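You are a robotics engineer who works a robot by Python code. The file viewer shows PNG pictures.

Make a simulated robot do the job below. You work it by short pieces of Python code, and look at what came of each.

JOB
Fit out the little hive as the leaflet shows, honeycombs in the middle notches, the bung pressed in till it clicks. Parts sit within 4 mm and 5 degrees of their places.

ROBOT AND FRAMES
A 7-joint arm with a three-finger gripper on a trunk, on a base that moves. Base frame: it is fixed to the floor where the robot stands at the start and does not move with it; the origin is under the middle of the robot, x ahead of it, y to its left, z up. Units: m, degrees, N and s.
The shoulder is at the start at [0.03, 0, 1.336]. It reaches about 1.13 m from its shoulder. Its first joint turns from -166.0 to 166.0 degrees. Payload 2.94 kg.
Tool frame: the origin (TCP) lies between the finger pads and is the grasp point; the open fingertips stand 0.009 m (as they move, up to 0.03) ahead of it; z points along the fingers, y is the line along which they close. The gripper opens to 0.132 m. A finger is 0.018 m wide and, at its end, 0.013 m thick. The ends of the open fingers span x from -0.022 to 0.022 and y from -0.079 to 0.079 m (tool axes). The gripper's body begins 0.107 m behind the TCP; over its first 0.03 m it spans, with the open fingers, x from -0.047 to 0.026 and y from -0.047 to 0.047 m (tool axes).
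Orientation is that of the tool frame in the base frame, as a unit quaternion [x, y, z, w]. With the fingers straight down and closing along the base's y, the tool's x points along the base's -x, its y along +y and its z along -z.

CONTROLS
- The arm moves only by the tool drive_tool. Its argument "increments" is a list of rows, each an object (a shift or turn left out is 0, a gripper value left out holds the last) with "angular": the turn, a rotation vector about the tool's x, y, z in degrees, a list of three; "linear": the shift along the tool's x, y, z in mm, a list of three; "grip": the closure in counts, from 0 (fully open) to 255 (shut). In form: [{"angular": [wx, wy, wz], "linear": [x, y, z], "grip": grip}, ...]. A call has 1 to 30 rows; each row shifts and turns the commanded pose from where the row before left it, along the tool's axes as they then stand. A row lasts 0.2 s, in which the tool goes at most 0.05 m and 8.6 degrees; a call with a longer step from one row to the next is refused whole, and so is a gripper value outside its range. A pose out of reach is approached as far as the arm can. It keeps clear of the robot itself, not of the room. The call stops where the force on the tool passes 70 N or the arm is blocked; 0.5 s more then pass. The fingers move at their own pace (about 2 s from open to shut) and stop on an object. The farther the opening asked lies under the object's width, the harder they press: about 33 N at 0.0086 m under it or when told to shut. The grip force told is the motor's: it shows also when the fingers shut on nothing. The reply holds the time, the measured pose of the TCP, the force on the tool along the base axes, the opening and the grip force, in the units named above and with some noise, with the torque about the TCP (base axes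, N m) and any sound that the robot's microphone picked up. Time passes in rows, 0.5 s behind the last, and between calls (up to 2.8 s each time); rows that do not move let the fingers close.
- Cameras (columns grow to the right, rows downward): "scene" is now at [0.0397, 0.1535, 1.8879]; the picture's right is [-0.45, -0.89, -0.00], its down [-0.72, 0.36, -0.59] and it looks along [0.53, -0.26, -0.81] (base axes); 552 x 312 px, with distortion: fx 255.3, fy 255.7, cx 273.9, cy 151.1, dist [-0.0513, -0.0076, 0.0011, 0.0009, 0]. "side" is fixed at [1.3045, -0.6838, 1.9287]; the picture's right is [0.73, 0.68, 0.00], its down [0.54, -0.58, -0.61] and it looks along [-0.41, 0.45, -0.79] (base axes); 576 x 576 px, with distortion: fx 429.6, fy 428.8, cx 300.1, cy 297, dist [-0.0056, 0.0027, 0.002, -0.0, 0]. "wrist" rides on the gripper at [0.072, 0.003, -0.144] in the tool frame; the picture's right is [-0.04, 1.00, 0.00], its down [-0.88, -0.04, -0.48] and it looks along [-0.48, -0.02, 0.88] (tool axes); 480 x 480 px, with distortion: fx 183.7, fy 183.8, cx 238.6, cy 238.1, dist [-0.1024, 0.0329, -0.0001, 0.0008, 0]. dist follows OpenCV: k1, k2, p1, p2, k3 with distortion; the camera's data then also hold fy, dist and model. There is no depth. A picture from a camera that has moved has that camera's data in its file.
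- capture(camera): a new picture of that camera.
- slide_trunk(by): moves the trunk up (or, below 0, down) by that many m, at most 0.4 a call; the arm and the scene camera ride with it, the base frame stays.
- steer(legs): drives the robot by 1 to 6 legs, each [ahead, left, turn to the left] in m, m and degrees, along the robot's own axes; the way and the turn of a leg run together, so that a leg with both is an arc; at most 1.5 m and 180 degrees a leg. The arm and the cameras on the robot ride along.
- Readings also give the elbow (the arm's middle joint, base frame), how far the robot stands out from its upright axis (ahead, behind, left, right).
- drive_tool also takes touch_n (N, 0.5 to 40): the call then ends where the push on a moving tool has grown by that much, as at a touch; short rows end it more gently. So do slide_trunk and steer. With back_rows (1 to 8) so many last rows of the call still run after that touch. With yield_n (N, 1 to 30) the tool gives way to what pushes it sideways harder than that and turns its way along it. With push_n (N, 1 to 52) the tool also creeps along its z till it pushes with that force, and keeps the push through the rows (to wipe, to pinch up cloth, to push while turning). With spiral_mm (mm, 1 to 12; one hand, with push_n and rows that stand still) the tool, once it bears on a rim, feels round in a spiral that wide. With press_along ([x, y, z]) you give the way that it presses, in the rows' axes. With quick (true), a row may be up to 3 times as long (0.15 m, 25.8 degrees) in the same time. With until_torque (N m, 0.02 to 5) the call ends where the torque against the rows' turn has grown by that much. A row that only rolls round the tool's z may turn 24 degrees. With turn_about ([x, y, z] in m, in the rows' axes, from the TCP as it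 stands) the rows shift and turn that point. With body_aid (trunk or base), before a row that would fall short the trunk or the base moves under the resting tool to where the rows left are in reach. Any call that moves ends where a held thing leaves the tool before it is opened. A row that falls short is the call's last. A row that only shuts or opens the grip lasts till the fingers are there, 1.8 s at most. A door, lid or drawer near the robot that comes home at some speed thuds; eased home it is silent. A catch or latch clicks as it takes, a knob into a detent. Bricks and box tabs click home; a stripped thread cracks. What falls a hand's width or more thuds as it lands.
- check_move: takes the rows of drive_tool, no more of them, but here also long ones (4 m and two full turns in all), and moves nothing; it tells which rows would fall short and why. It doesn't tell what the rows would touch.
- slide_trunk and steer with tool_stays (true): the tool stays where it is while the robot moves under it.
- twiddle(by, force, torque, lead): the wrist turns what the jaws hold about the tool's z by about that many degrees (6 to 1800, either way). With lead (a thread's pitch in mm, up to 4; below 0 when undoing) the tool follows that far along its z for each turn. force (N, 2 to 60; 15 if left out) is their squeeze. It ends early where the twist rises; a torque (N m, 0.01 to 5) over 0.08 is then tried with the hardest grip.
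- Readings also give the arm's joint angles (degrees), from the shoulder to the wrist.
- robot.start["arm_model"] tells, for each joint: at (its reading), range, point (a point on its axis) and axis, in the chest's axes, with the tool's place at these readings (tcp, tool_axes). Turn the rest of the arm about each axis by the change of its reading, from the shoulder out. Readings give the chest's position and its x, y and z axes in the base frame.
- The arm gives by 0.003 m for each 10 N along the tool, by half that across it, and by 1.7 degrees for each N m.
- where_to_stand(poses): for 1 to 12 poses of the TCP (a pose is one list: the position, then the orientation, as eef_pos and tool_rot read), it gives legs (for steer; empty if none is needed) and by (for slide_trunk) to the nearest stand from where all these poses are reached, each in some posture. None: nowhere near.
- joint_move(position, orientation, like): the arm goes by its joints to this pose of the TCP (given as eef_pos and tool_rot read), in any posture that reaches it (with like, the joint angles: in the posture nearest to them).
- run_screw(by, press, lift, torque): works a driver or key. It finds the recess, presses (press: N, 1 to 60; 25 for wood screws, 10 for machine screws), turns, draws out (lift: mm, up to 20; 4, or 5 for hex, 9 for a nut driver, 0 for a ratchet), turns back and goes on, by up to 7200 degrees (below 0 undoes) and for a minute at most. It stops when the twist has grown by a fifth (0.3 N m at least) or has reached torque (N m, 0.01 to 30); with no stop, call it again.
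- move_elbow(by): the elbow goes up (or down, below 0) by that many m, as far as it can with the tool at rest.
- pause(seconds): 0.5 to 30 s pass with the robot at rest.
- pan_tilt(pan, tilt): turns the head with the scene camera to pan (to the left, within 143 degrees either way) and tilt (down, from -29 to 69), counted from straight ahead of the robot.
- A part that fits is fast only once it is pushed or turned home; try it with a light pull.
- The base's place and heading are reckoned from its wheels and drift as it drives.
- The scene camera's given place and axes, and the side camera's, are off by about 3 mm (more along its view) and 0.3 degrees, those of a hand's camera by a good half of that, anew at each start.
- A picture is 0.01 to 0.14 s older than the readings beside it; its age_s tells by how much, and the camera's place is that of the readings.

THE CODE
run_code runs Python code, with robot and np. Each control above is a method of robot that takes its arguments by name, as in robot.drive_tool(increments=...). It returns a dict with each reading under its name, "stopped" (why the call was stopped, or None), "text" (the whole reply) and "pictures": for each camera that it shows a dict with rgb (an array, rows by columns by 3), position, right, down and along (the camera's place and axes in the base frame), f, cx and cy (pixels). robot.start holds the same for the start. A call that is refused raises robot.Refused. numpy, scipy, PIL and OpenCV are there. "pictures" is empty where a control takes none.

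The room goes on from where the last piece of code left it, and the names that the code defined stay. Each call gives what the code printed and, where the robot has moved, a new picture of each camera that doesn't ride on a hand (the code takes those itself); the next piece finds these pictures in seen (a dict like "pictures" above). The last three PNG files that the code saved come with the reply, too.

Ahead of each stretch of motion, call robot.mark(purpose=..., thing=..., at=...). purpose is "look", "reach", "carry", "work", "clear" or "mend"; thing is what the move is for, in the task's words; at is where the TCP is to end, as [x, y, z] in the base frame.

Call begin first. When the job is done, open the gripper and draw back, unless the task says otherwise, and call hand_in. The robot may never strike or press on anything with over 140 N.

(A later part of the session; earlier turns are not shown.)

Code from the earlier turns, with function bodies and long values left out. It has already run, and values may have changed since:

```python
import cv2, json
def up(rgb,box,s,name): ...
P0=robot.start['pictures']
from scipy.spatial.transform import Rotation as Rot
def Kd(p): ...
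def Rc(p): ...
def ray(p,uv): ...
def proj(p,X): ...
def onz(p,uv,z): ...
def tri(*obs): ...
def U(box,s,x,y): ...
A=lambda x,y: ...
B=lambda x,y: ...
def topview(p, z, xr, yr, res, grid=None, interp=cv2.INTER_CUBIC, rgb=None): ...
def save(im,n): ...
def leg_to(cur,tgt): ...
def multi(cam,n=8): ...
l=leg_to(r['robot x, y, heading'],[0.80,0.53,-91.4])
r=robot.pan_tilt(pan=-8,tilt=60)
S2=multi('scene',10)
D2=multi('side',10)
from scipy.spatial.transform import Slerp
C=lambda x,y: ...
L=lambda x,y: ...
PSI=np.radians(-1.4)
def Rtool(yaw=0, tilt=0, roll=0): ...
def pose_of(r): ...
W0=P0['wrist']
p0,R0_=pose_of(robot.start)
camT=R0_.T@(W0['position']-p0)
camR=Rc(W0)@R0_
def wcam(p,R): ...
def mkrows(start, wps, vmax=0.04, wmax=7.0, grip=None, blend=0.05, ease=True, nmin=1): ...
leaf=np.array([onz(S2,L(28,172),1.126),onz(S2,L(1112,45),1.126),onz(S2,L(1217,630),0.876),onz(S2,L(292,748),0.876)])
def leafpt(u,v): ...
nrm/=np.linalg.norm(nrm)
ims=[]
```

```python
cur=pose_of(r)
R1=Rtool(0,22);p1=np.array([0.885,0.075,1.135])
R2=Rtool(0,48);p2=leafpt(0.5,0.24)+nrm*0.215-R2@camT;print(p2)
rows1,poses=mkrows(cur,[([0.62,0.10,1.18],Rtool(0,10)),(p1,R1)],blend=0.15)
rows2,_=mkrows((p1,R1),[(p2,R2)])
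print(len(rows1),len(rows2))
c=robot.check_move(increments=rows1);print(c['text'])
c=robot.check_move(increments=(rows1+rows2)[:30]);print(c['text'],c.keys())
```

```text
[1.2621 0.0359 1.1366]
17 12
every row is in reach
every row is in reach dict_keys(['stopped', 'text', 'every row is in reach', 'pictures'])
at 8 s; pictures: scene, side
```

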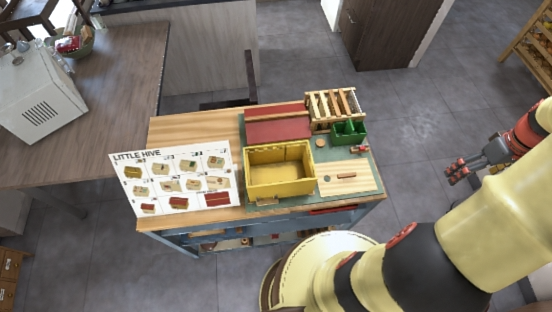

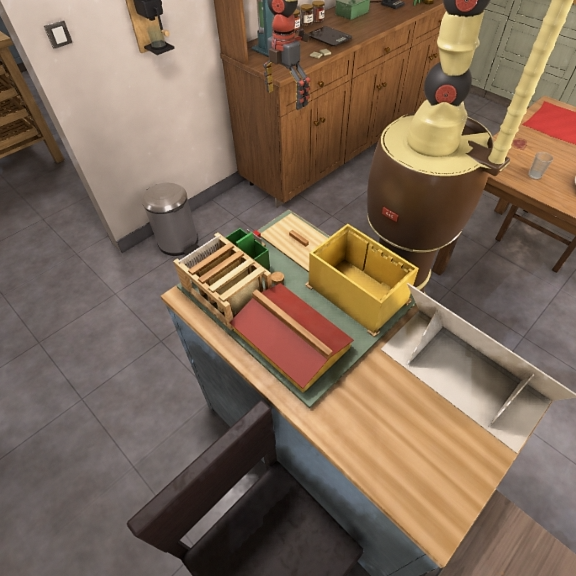

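```python
PICS={}
def state(r):
    print(' | '.join(l for l in r['text'].split('\n') if l.split(':')[0] not in('elbow','stands out','chest axes','head pan, tilt','chest position')))
def drive(rows,**k):
    global r
    r=robot.drive_tool(increments=rows,**k);state(r);return r
def wpic(name,n=6):
    p=multi('wrist',n);p['tcp']=pose_of(r);p['grip']=r['grip_width'];PICS[name]=p;return p
robot.mark(purpose='look',thing='leaflet',at=[float(v) for v in p2])
drive(rows1)
w=wpic('hive1');up(w['rgb'],(0,0,480,360),3,'a.png')
print({k:v for k,v in w.items() if k!='rgb'});print(wcam(*pose_of(r)))
```

```text
clock: 12.8 | eef_pos: [0.8851, 0.0779, 1.1364] | tool_rot: [0.703, 0.685, -0.139, 0.133] | force: [0.4, 0.6, -0.7] | torque: [-0.03, 0.06, -0.04] | grip_width: 0.1318 | finger_force: 0.1 | joint angles: [-17.8, -21.3, 52.4, 116.8, -32.4, 12.8, 48.4] | joints allow a turn about the tool's z of: [140.0, -290.0] | trunk travel left (down, up): [-0.4, 0.14] | robot x, y, heading: [0.7952, 0.5221, -91.4]
{'position': array([0.8928, 0.1979, 1.244 ]), 'right': array([ 0.9978, -0.0655,  0.0128]), 'down': array([-0.0515, -0.6335,  0.772 ]), 'along': array([-0.0424, -0.7709, -0.6356]), 'f': 183.7, 'cx': 238.6, 'cy': 238.1, 'fy': 183.8, 'dist': array([-0.1024,  0.0329, -0.0001,  0.0008,  0.    ]), 'model': 'radial', 'age_s': 0.084, 'tcp': (array([0.8851, 0.0779, 1.1364]), array([[ 0.0233,  0.9996, -0.0132],
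       [ 0.9257, -0.0266, -0.3773],
       [-0.3775, -0.0034, -0.926 ]])), 'grip': 0.1318}
{'f': 183.7, 'fy': 183.8, 'cx': 238.6, 'cy': 238.1, 'dist': array([-0.1024,  0.0329, -0.0001,  0.0008,  0.    ]), 'position': array([0.8929, 0.1984, 1.2432]), 'right': array([ 0.9977, -0.0662,  0.014 ]), 'down': array([-0.0529, -0.6339,  0.7716]), 'along': array([-0.0422, -0.7706, -0.636 ])}
at 13 s; pictures: scene, side, a.png
```

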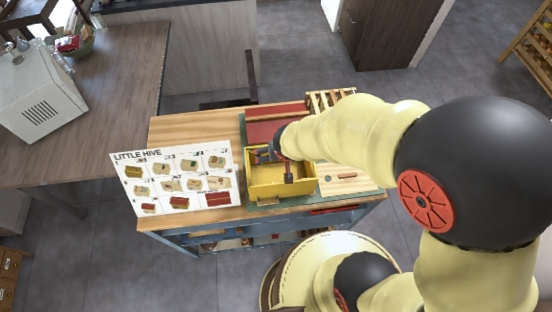

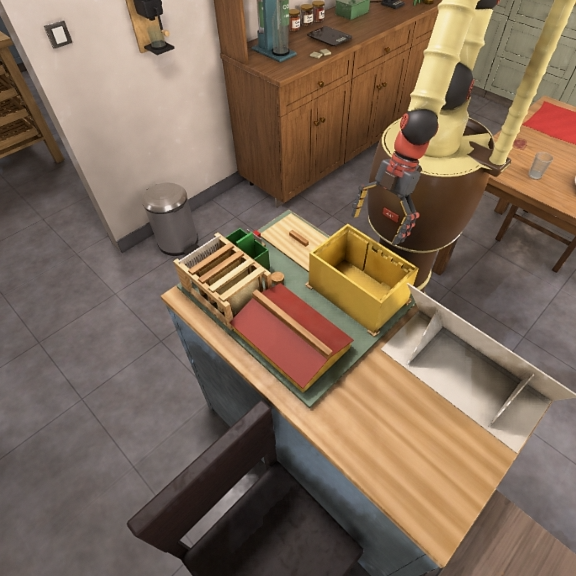

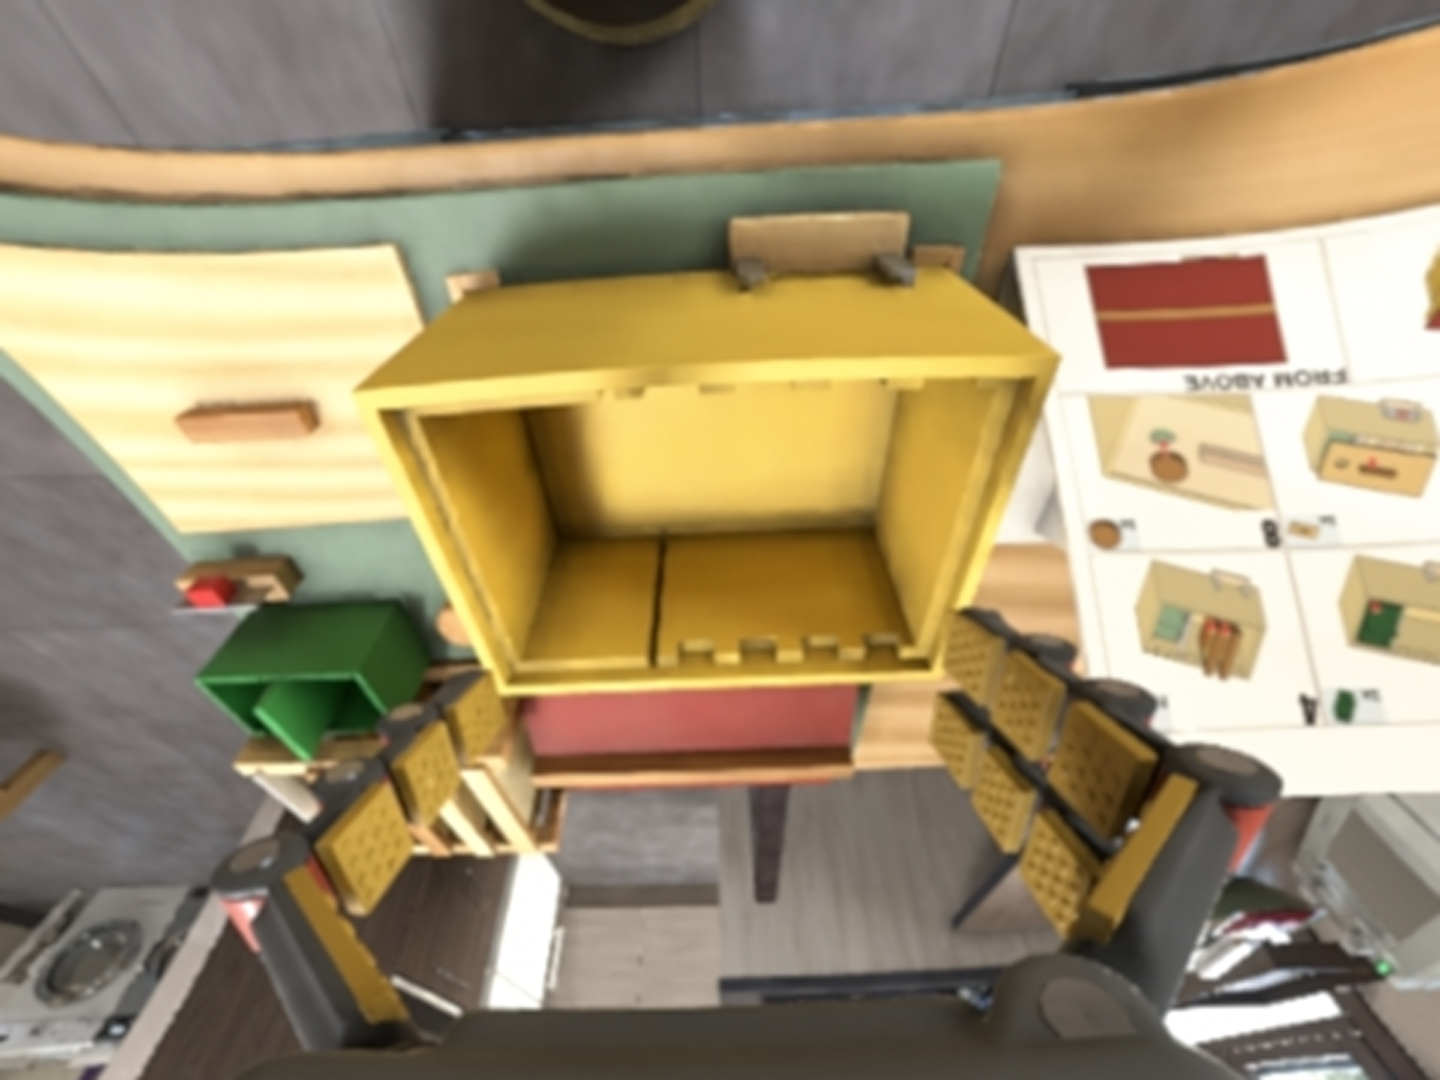

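```python
def planeview(p,o,ex,ey,W,H,interp=cv2.INTER_CUBIC):
    u,v=np.meshgrid(np.linspace(0,1,W),np.linspace(0,1,H))
    Pn=o+u.reshape(-1,1)*ex+v.reshape(-1,1)*ey
    uv=proj(p,Pn).reshape(H,W,2).astype(np.float32)
    return cv2.remap(p['rgb'],uv[...,0],uv[...,1],interp)
save(planeview(w,leaf[0],leaf[1]-leaf[0],leaf[3]-leaf[0],1400,990),'a.png')
```

```text
at 13 s; pictures: a.png
```

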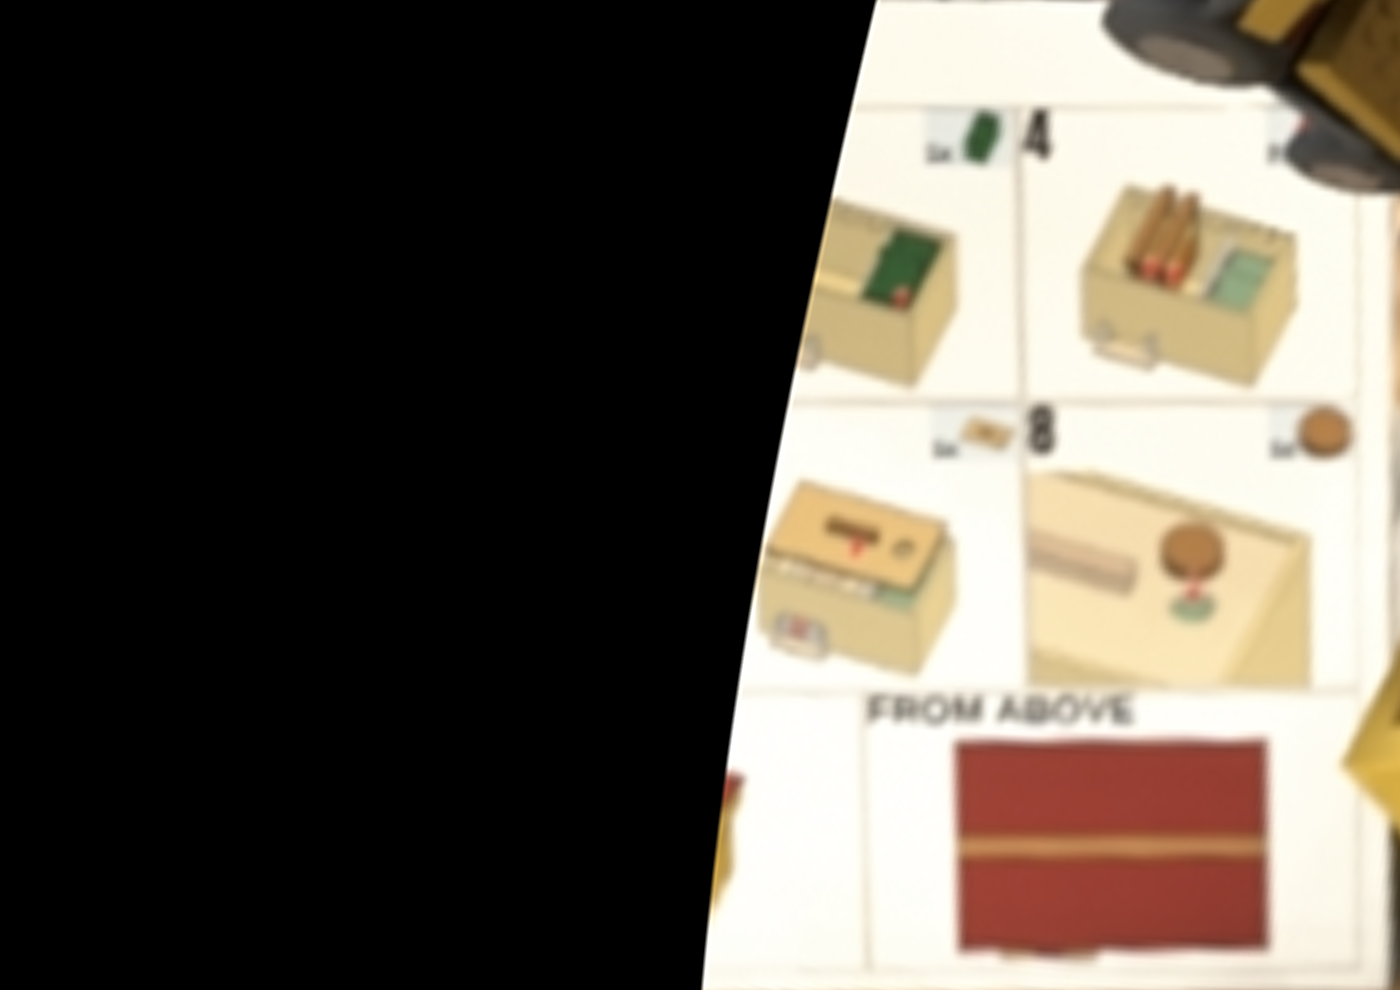

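```python
p2=np.array([1.235,0.037,1.137])
rows,_=mkrows(pose_of(r),[(p2,R2)])
drive(rows)
w=wpic('leaf',8);up(w['rgb'],(0,0,480,360),3,'b.png')
save(planeview(w,leaf[0],leaf[1]-leaf[0],leaf[3]-leaf[0],1600,1130),'a.png')
```

```text
clock: 15.5 | eef_pos: [1.2377, 0.0371, 1.1386] | tool_rot: [0.652, 0.639, -0.292, 0.285] | force: [0.8, 1.1, 0.5] | torque: [0.05, 0.03, -0.03] | grip_width: 0.1318 | finger_force: 0.0 | joint angles: [-61.4, -11.5, 86.3, 58.8, -70.3, 44.0, 114.1] | joints allow a turn about the tool's z of: [60.0, -310.0] | trunk travel left (down, up): [-0.4, 0.14] | robot x, y, heading: [0.7952, 0.5221, -91.4]
at 15 s; pictures: scene, side, b.png, a.png
```

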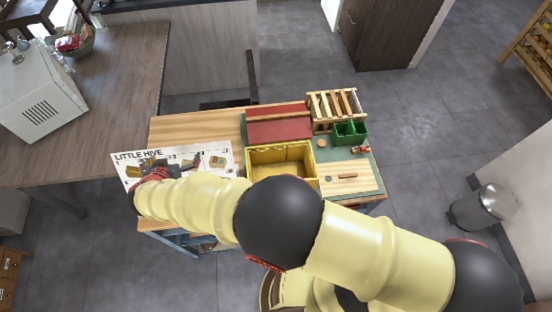

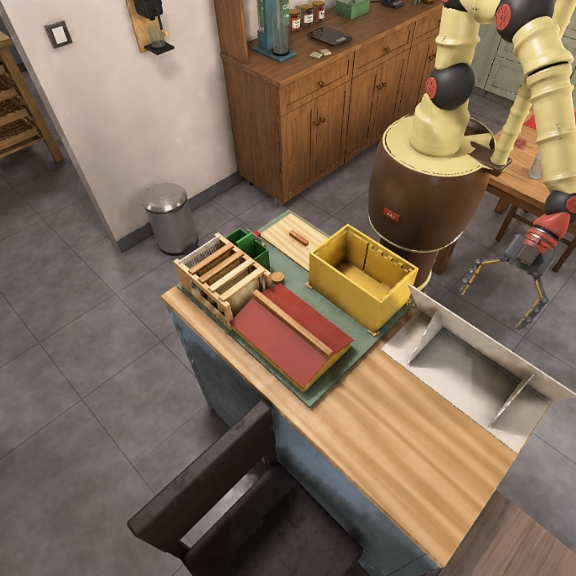

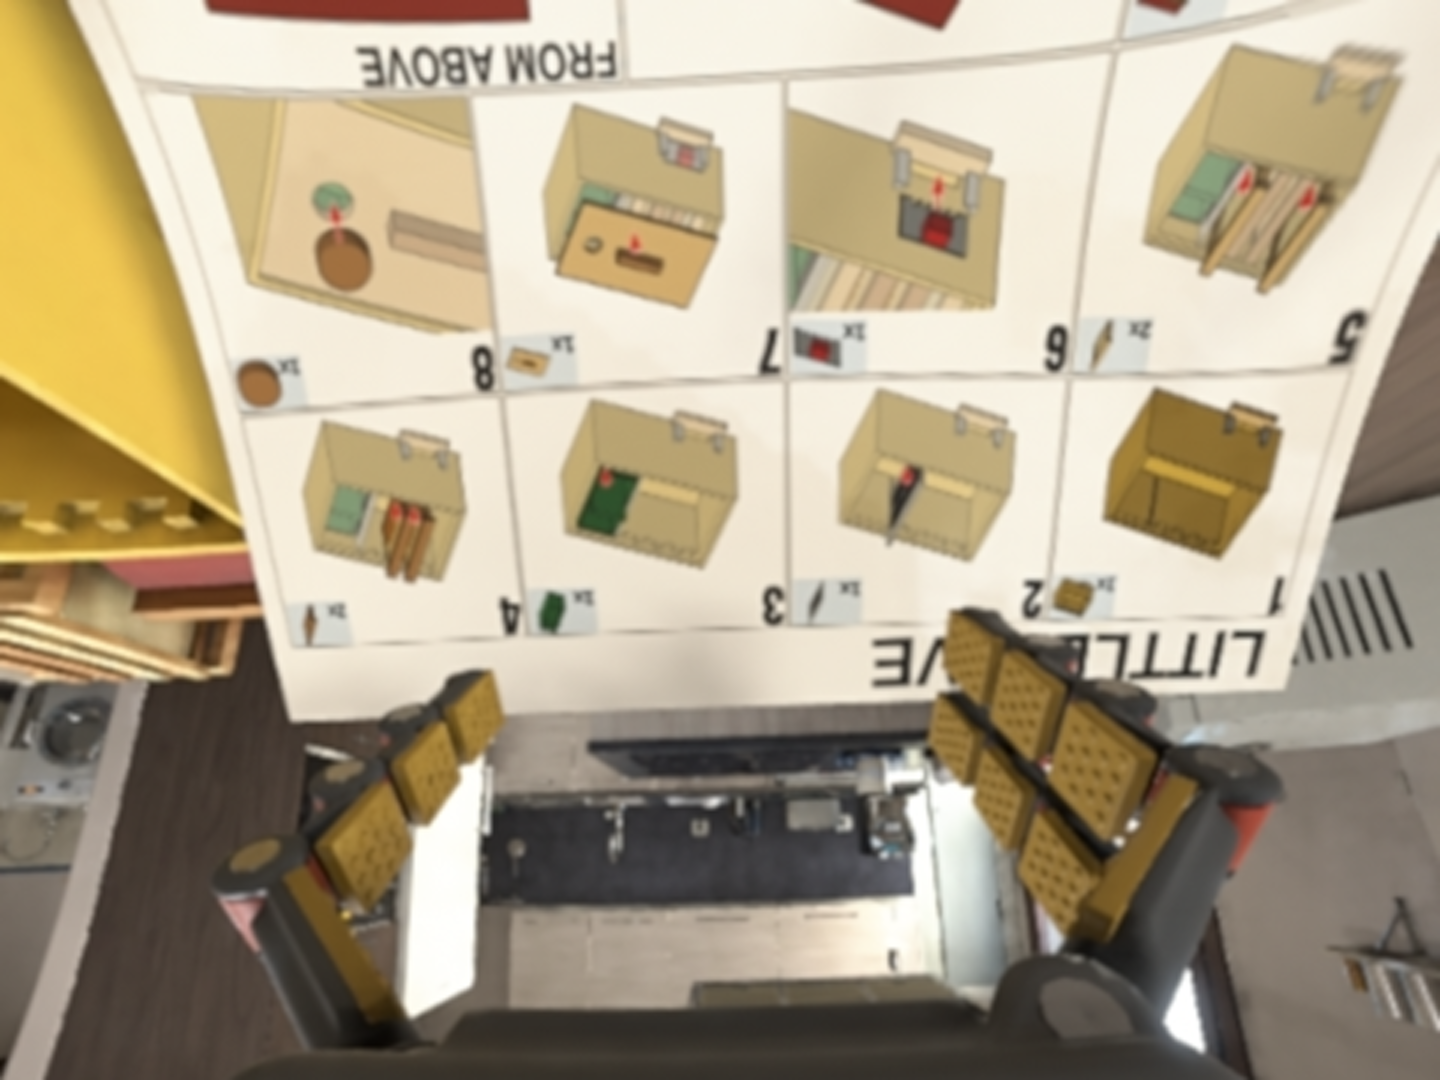

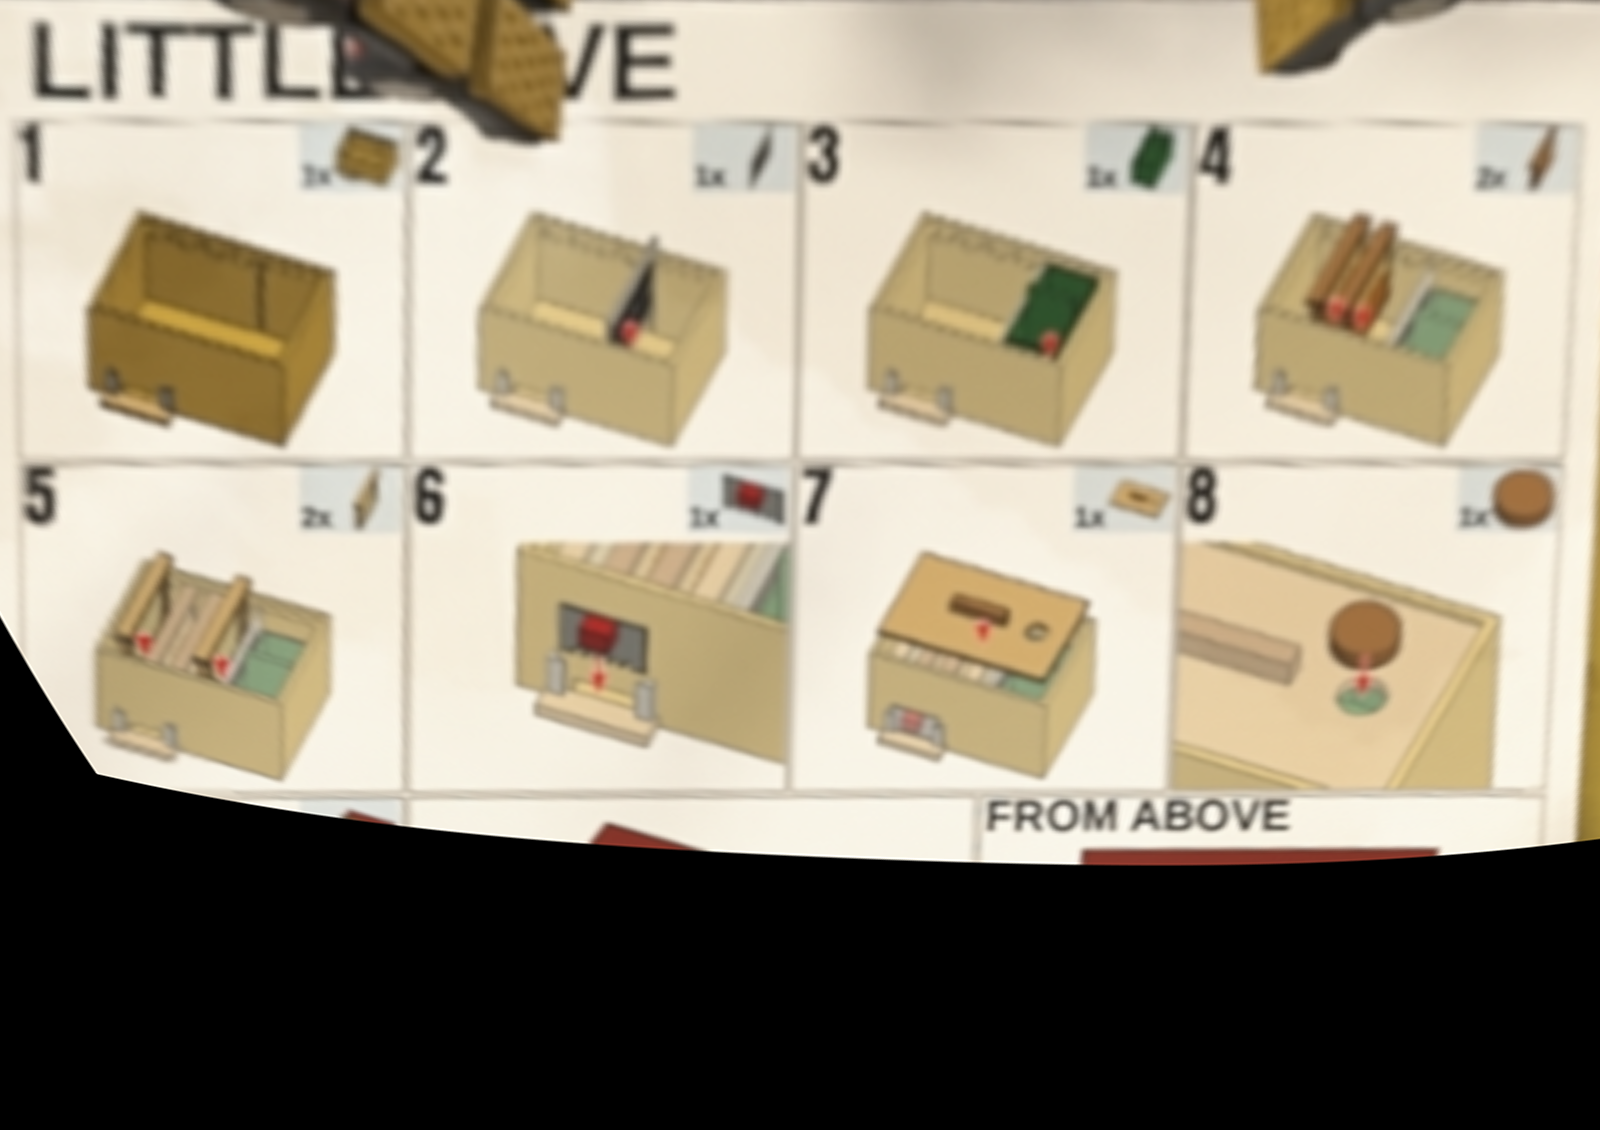

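```python
def sharpen(im,s=1.0,a=1.0):
    f=im.astype(np.float32);return np.clip(f+a*(f-cv2.GaussianBlur(f,(0,0),s)),0,255).astype(np.uint8)
wl=dict(PICS['leaf']);wl['rgb']=sharpen(wl['rgb'])
ex=leaf[1]-leaf[0];ey=leaf[3]-leaf[0]
save(planeview(wl,leaf[0]+ex*0.25+ey*0.1,ex*0.75,ey*0.6,1700,960),'a.png')
h1=PICS['hive1']
up(sharpen(h1['rgb']),(110,60,365,245),6,'b.png')
up(sharpen(h1['rgb']),(40,110,190,295),7,'c.png')
```

```text
at 15 s; pictures: a.png, b.png, c.png
```

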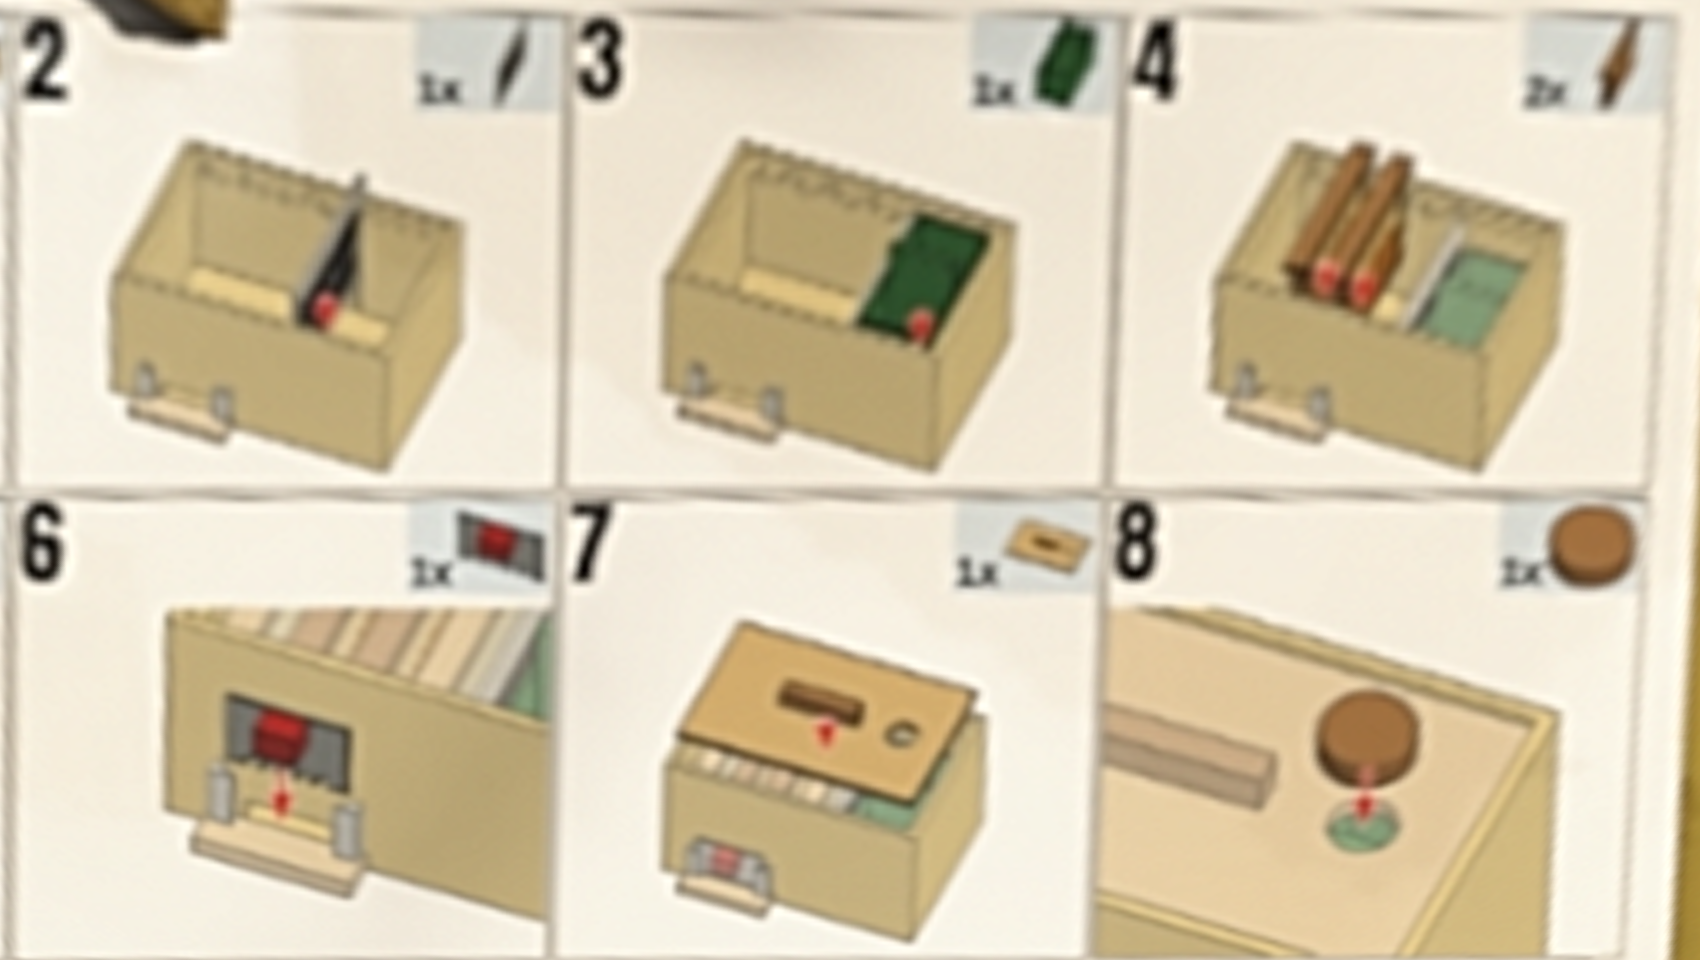

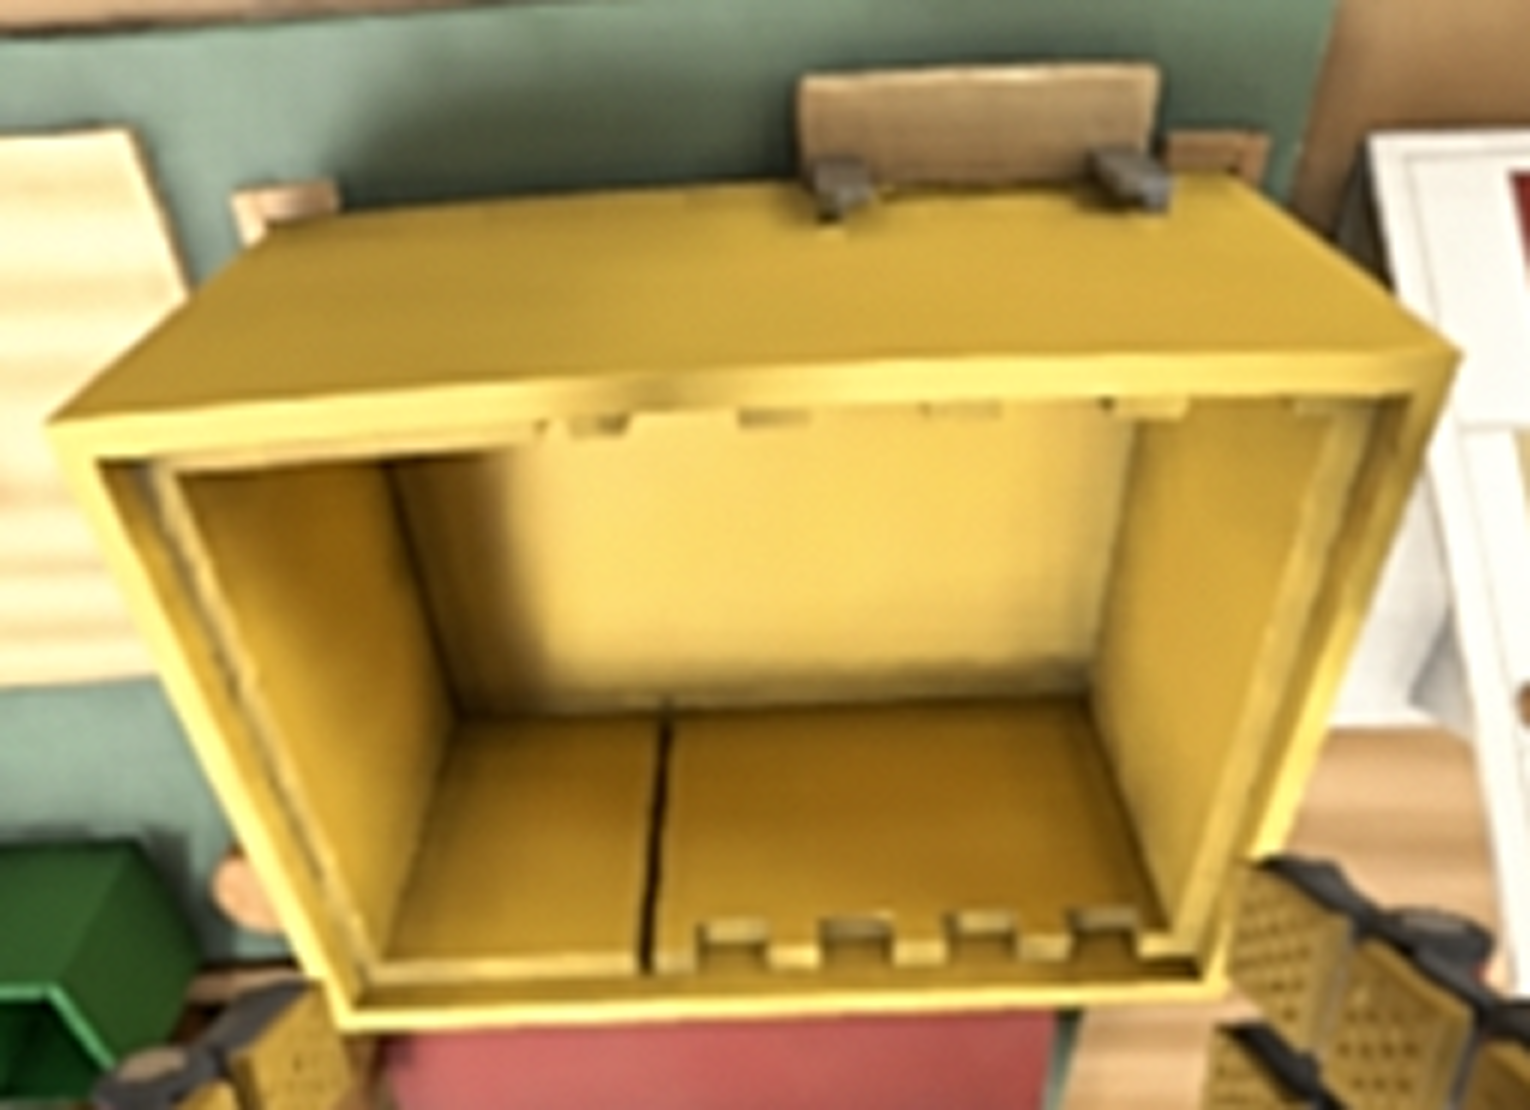

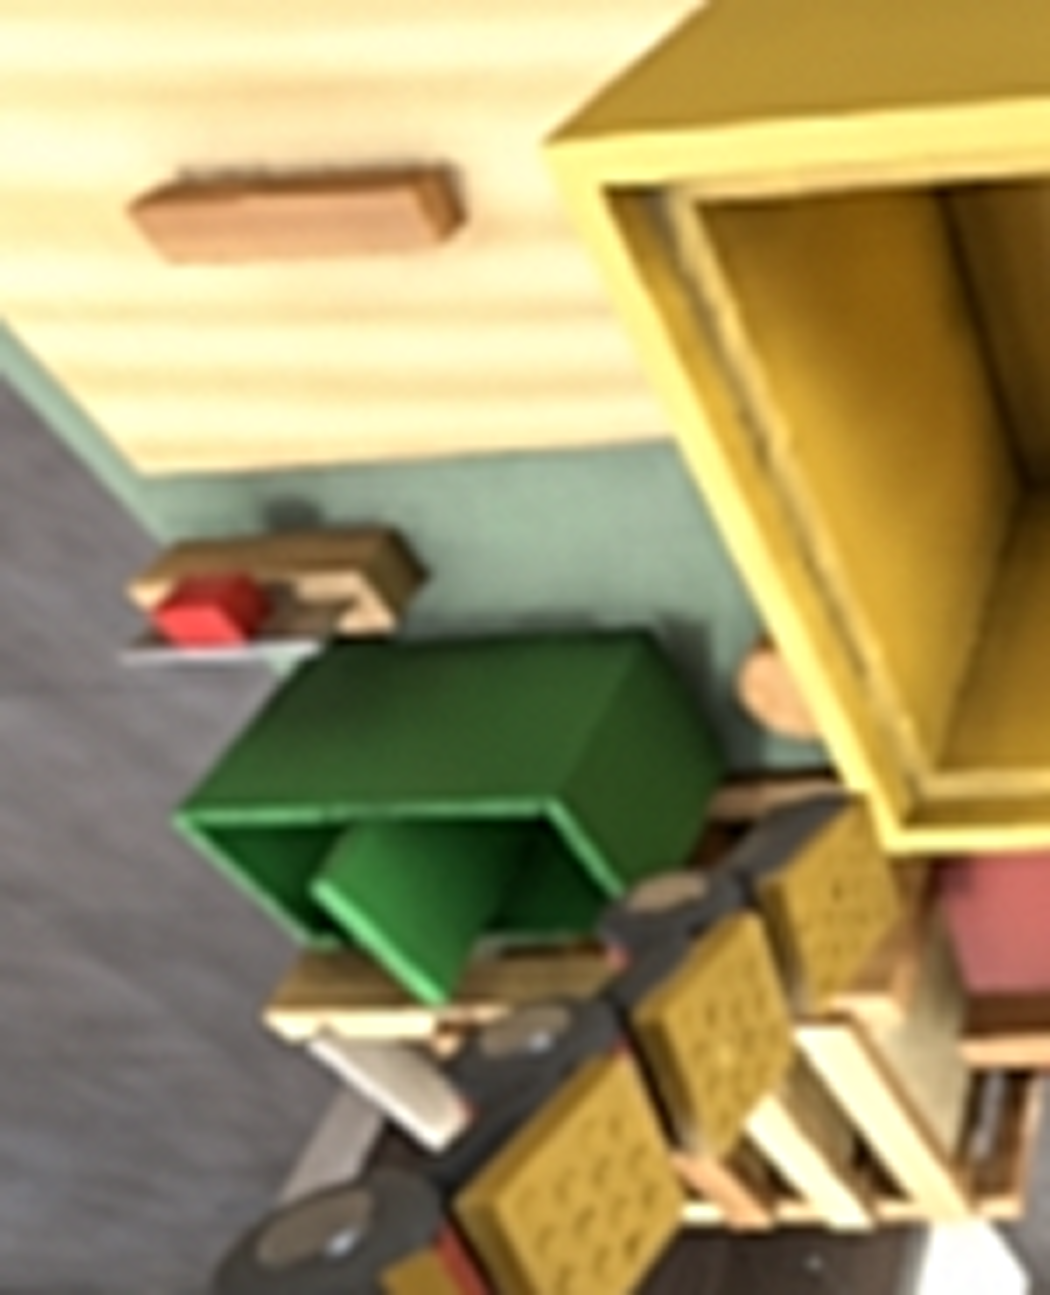

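```python
robot.mark(purpose='reach',thing='grid (queen excluder) in the rack',at=[0.49,-0.22,1.02])
rows,poses=mkrows(pose_of(r),[([1.03,0.04,1.17],Rtool(0,22)),([0.86,-0.02,1.12],Rtool(0,0))],blend=0.1)
c=robot.check_move(increments=rows);print(len(rows),c['text'])
if 'every row' in c['text']:
    drive(rows)
    w=wpic('hive2',8);up(w['rgb'],(0,0,480,360),3,'a.png')
```

```text
12 every row is in reach
clock: 18.3 | eef_pos: [0.8584, -0.021, 1.1196] | tool_rot: [0.715, 0.699, 0.002, 0.001] | force: [0.7, -0.1, 0.5] | torque: [0.0, 0.01, -0.02] | grip_width: 0.1318 | finger_force: 0.3 | joint angles: [-8.1, 1.4, 49.7, 87.1, 0.4, 41.7, 7.8] | joints allow a turn about the tool's z of: [160.0, -180.0] | trunk travel left (down, up): [-0.4, 0.14] | robot x, y, heading: [0.7952, 0.5221, -91.4]
at 18 s; pictures: scene, side, a.png
```

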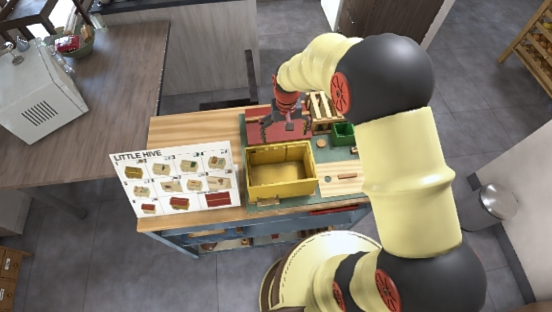

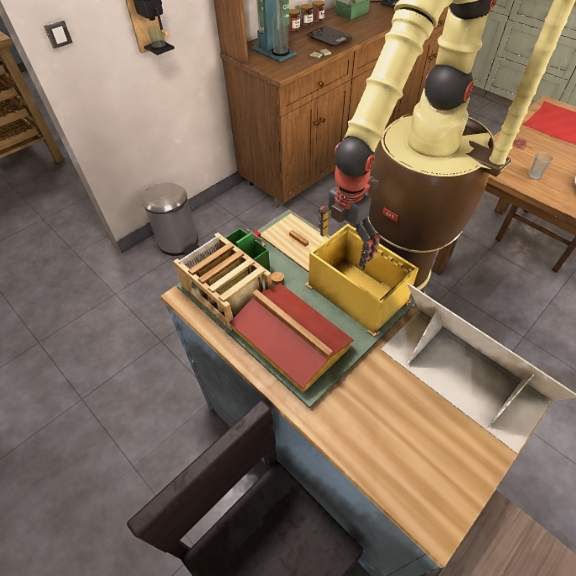

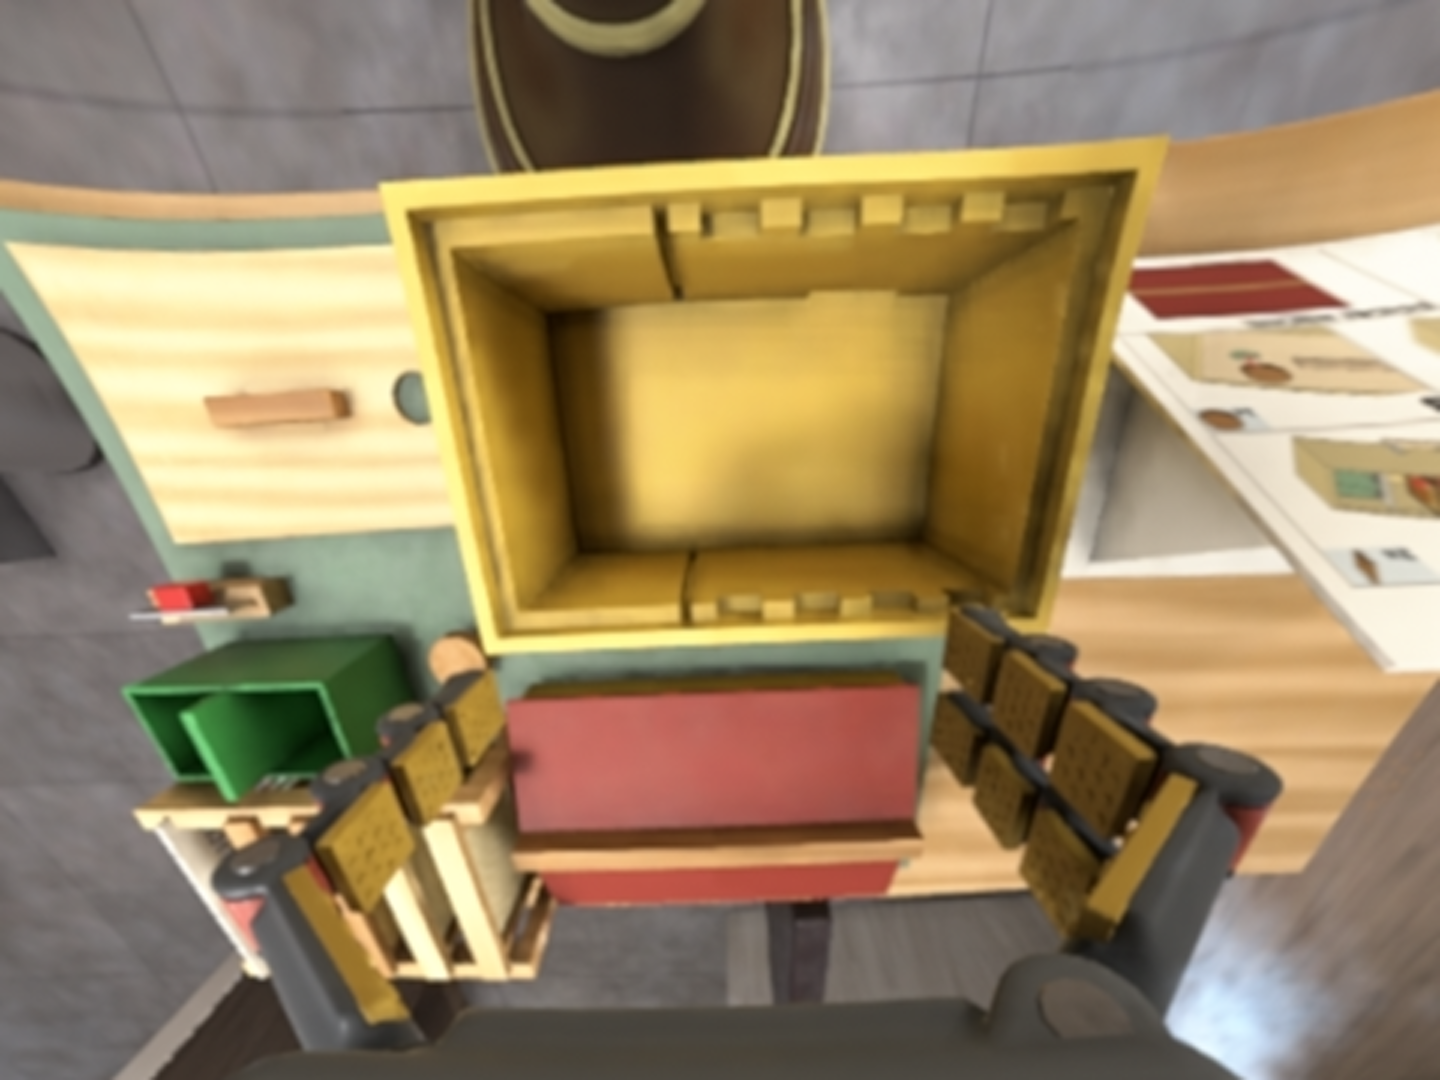

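```python
h2=PICS['hive2']
E=lambda x,y:U((110,60),6,x,y); F=lambda x,y:U((0,0),3,x,y)
for n,a,b,s in [('fr',E(48,421),F(381,185),C(678,793)),('fl',E(1462,353),F(1168,135),C(122,860)),('br',E(340,1031),F(486,655),C(612,478)),
   ('fr in',E(98,459),F(407,212),None),('fl in',E(1410,388),F(1137,170),None),('br in',E(358,1003),F(498,638),None),('floor br',E(458,716),F(578,553),None),('floor bl',E(1092,694),F(924,541),None)]:
    print(n,*tri((h1,a),(h2,b)), tri((h1,a),(h2,b),(S2,s)) if s is not None else '')
def tv(p,z,xr,yr,res=0.00025,grid=0.02,sh=True):
    # front view layout: picture right = -x, picture down = +y (as seen from the robot); table frame
    xs=np.arange(xr[1],xr[0],-res);ys=np.arange(yr[0],yr[1],res)
    X,Y=np.meshgrid(xs,ys)
    Pn=T2B(np.c_[X.ravel(),Y.ravel(),np.full(X.size,z)])
    uv=proj(p,Pn).reshape(X.shape+(2,)).astype(np.float32)
    im=cv2.remap(sharpen(p['rgb']) if sh else p['rgb'],uv[...,0],uv[...,1],cv2.INTER_CUBIC)
    if grid:
        for x in np.arange(np.ceil(xr[0]/grid)*grid,xr[1],grid):
            c=int(round((xr[1]-x)/res));cv2.putText(im,'%d'%round(x*1000),(c+2,12),0,0.45,(255,0,255),1)
            for y in np.arange(np.ceil(yr[0]/grid)*grid,yr[1],grid):
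                rr=int(round((y-yr[0])/res));cv2.drawMarker(im,(c,rr),(0,0,255),cv2.MARKER_CROSS,9,1)
        for y in np.arange(np.ceil(yr[0]/grid)*grid,yr[1],grid):
            rr=int(round((y-yr[0])/res));cv2.putText(im,'%d'%round(y*1000),(2,rr-2),0,0.45,(255,0,255),1)
    return im
O=np.array([0.883,0.045,0.]);RT=Rot.from_euler('z',PSI).as_matrix()
def T2B(X): return np.array(X,float)@RT.T+O
def B2T(X): return (np.array(X,float)-O)@RT
save(tv(h2,1.028,(-0.15,0.15),(-0.1,0.1),0.0002),'a.png')
save(tv(h1,1.028,(-0.15,0.15),(-0.1,0.1),0.0002),'b.png')
```

```text
fr [0.7544 0.1355 1.0261] [0.71, 0.89] (array([0.7583, 0.1349, 1.0308]), [1.99, 2.55, 0.75])
fl [1.0154 0.1286 1.0278] [0.19, 0.26] (array([1.0129, 0.1278, 1.0319]), [2.35, 0.86, 0.48])
br [ 0.7483 -0.038   1.0252] [0.33, 0.42] (array([ 0.7499, -0.0369,  1.0271]), [0.39, 0.89, 0.3])
fr in [0.7609 0.128  1.0265] [0.49, 0.59] 
fl in [1.0093 0.1222 1.0258] [0.55, 0.73] 
br in [ 0.7544 -0.0319  1.02  ] [0.62, 0.79] 
floor br [ 0.764  -0.0213  0.884 ] [0.34, 0.37] 
floor bl [ 0.9991 -0.0272  0.8877] [0.02, 0.02]
at 18 s; pictures: a.png, b.png
```

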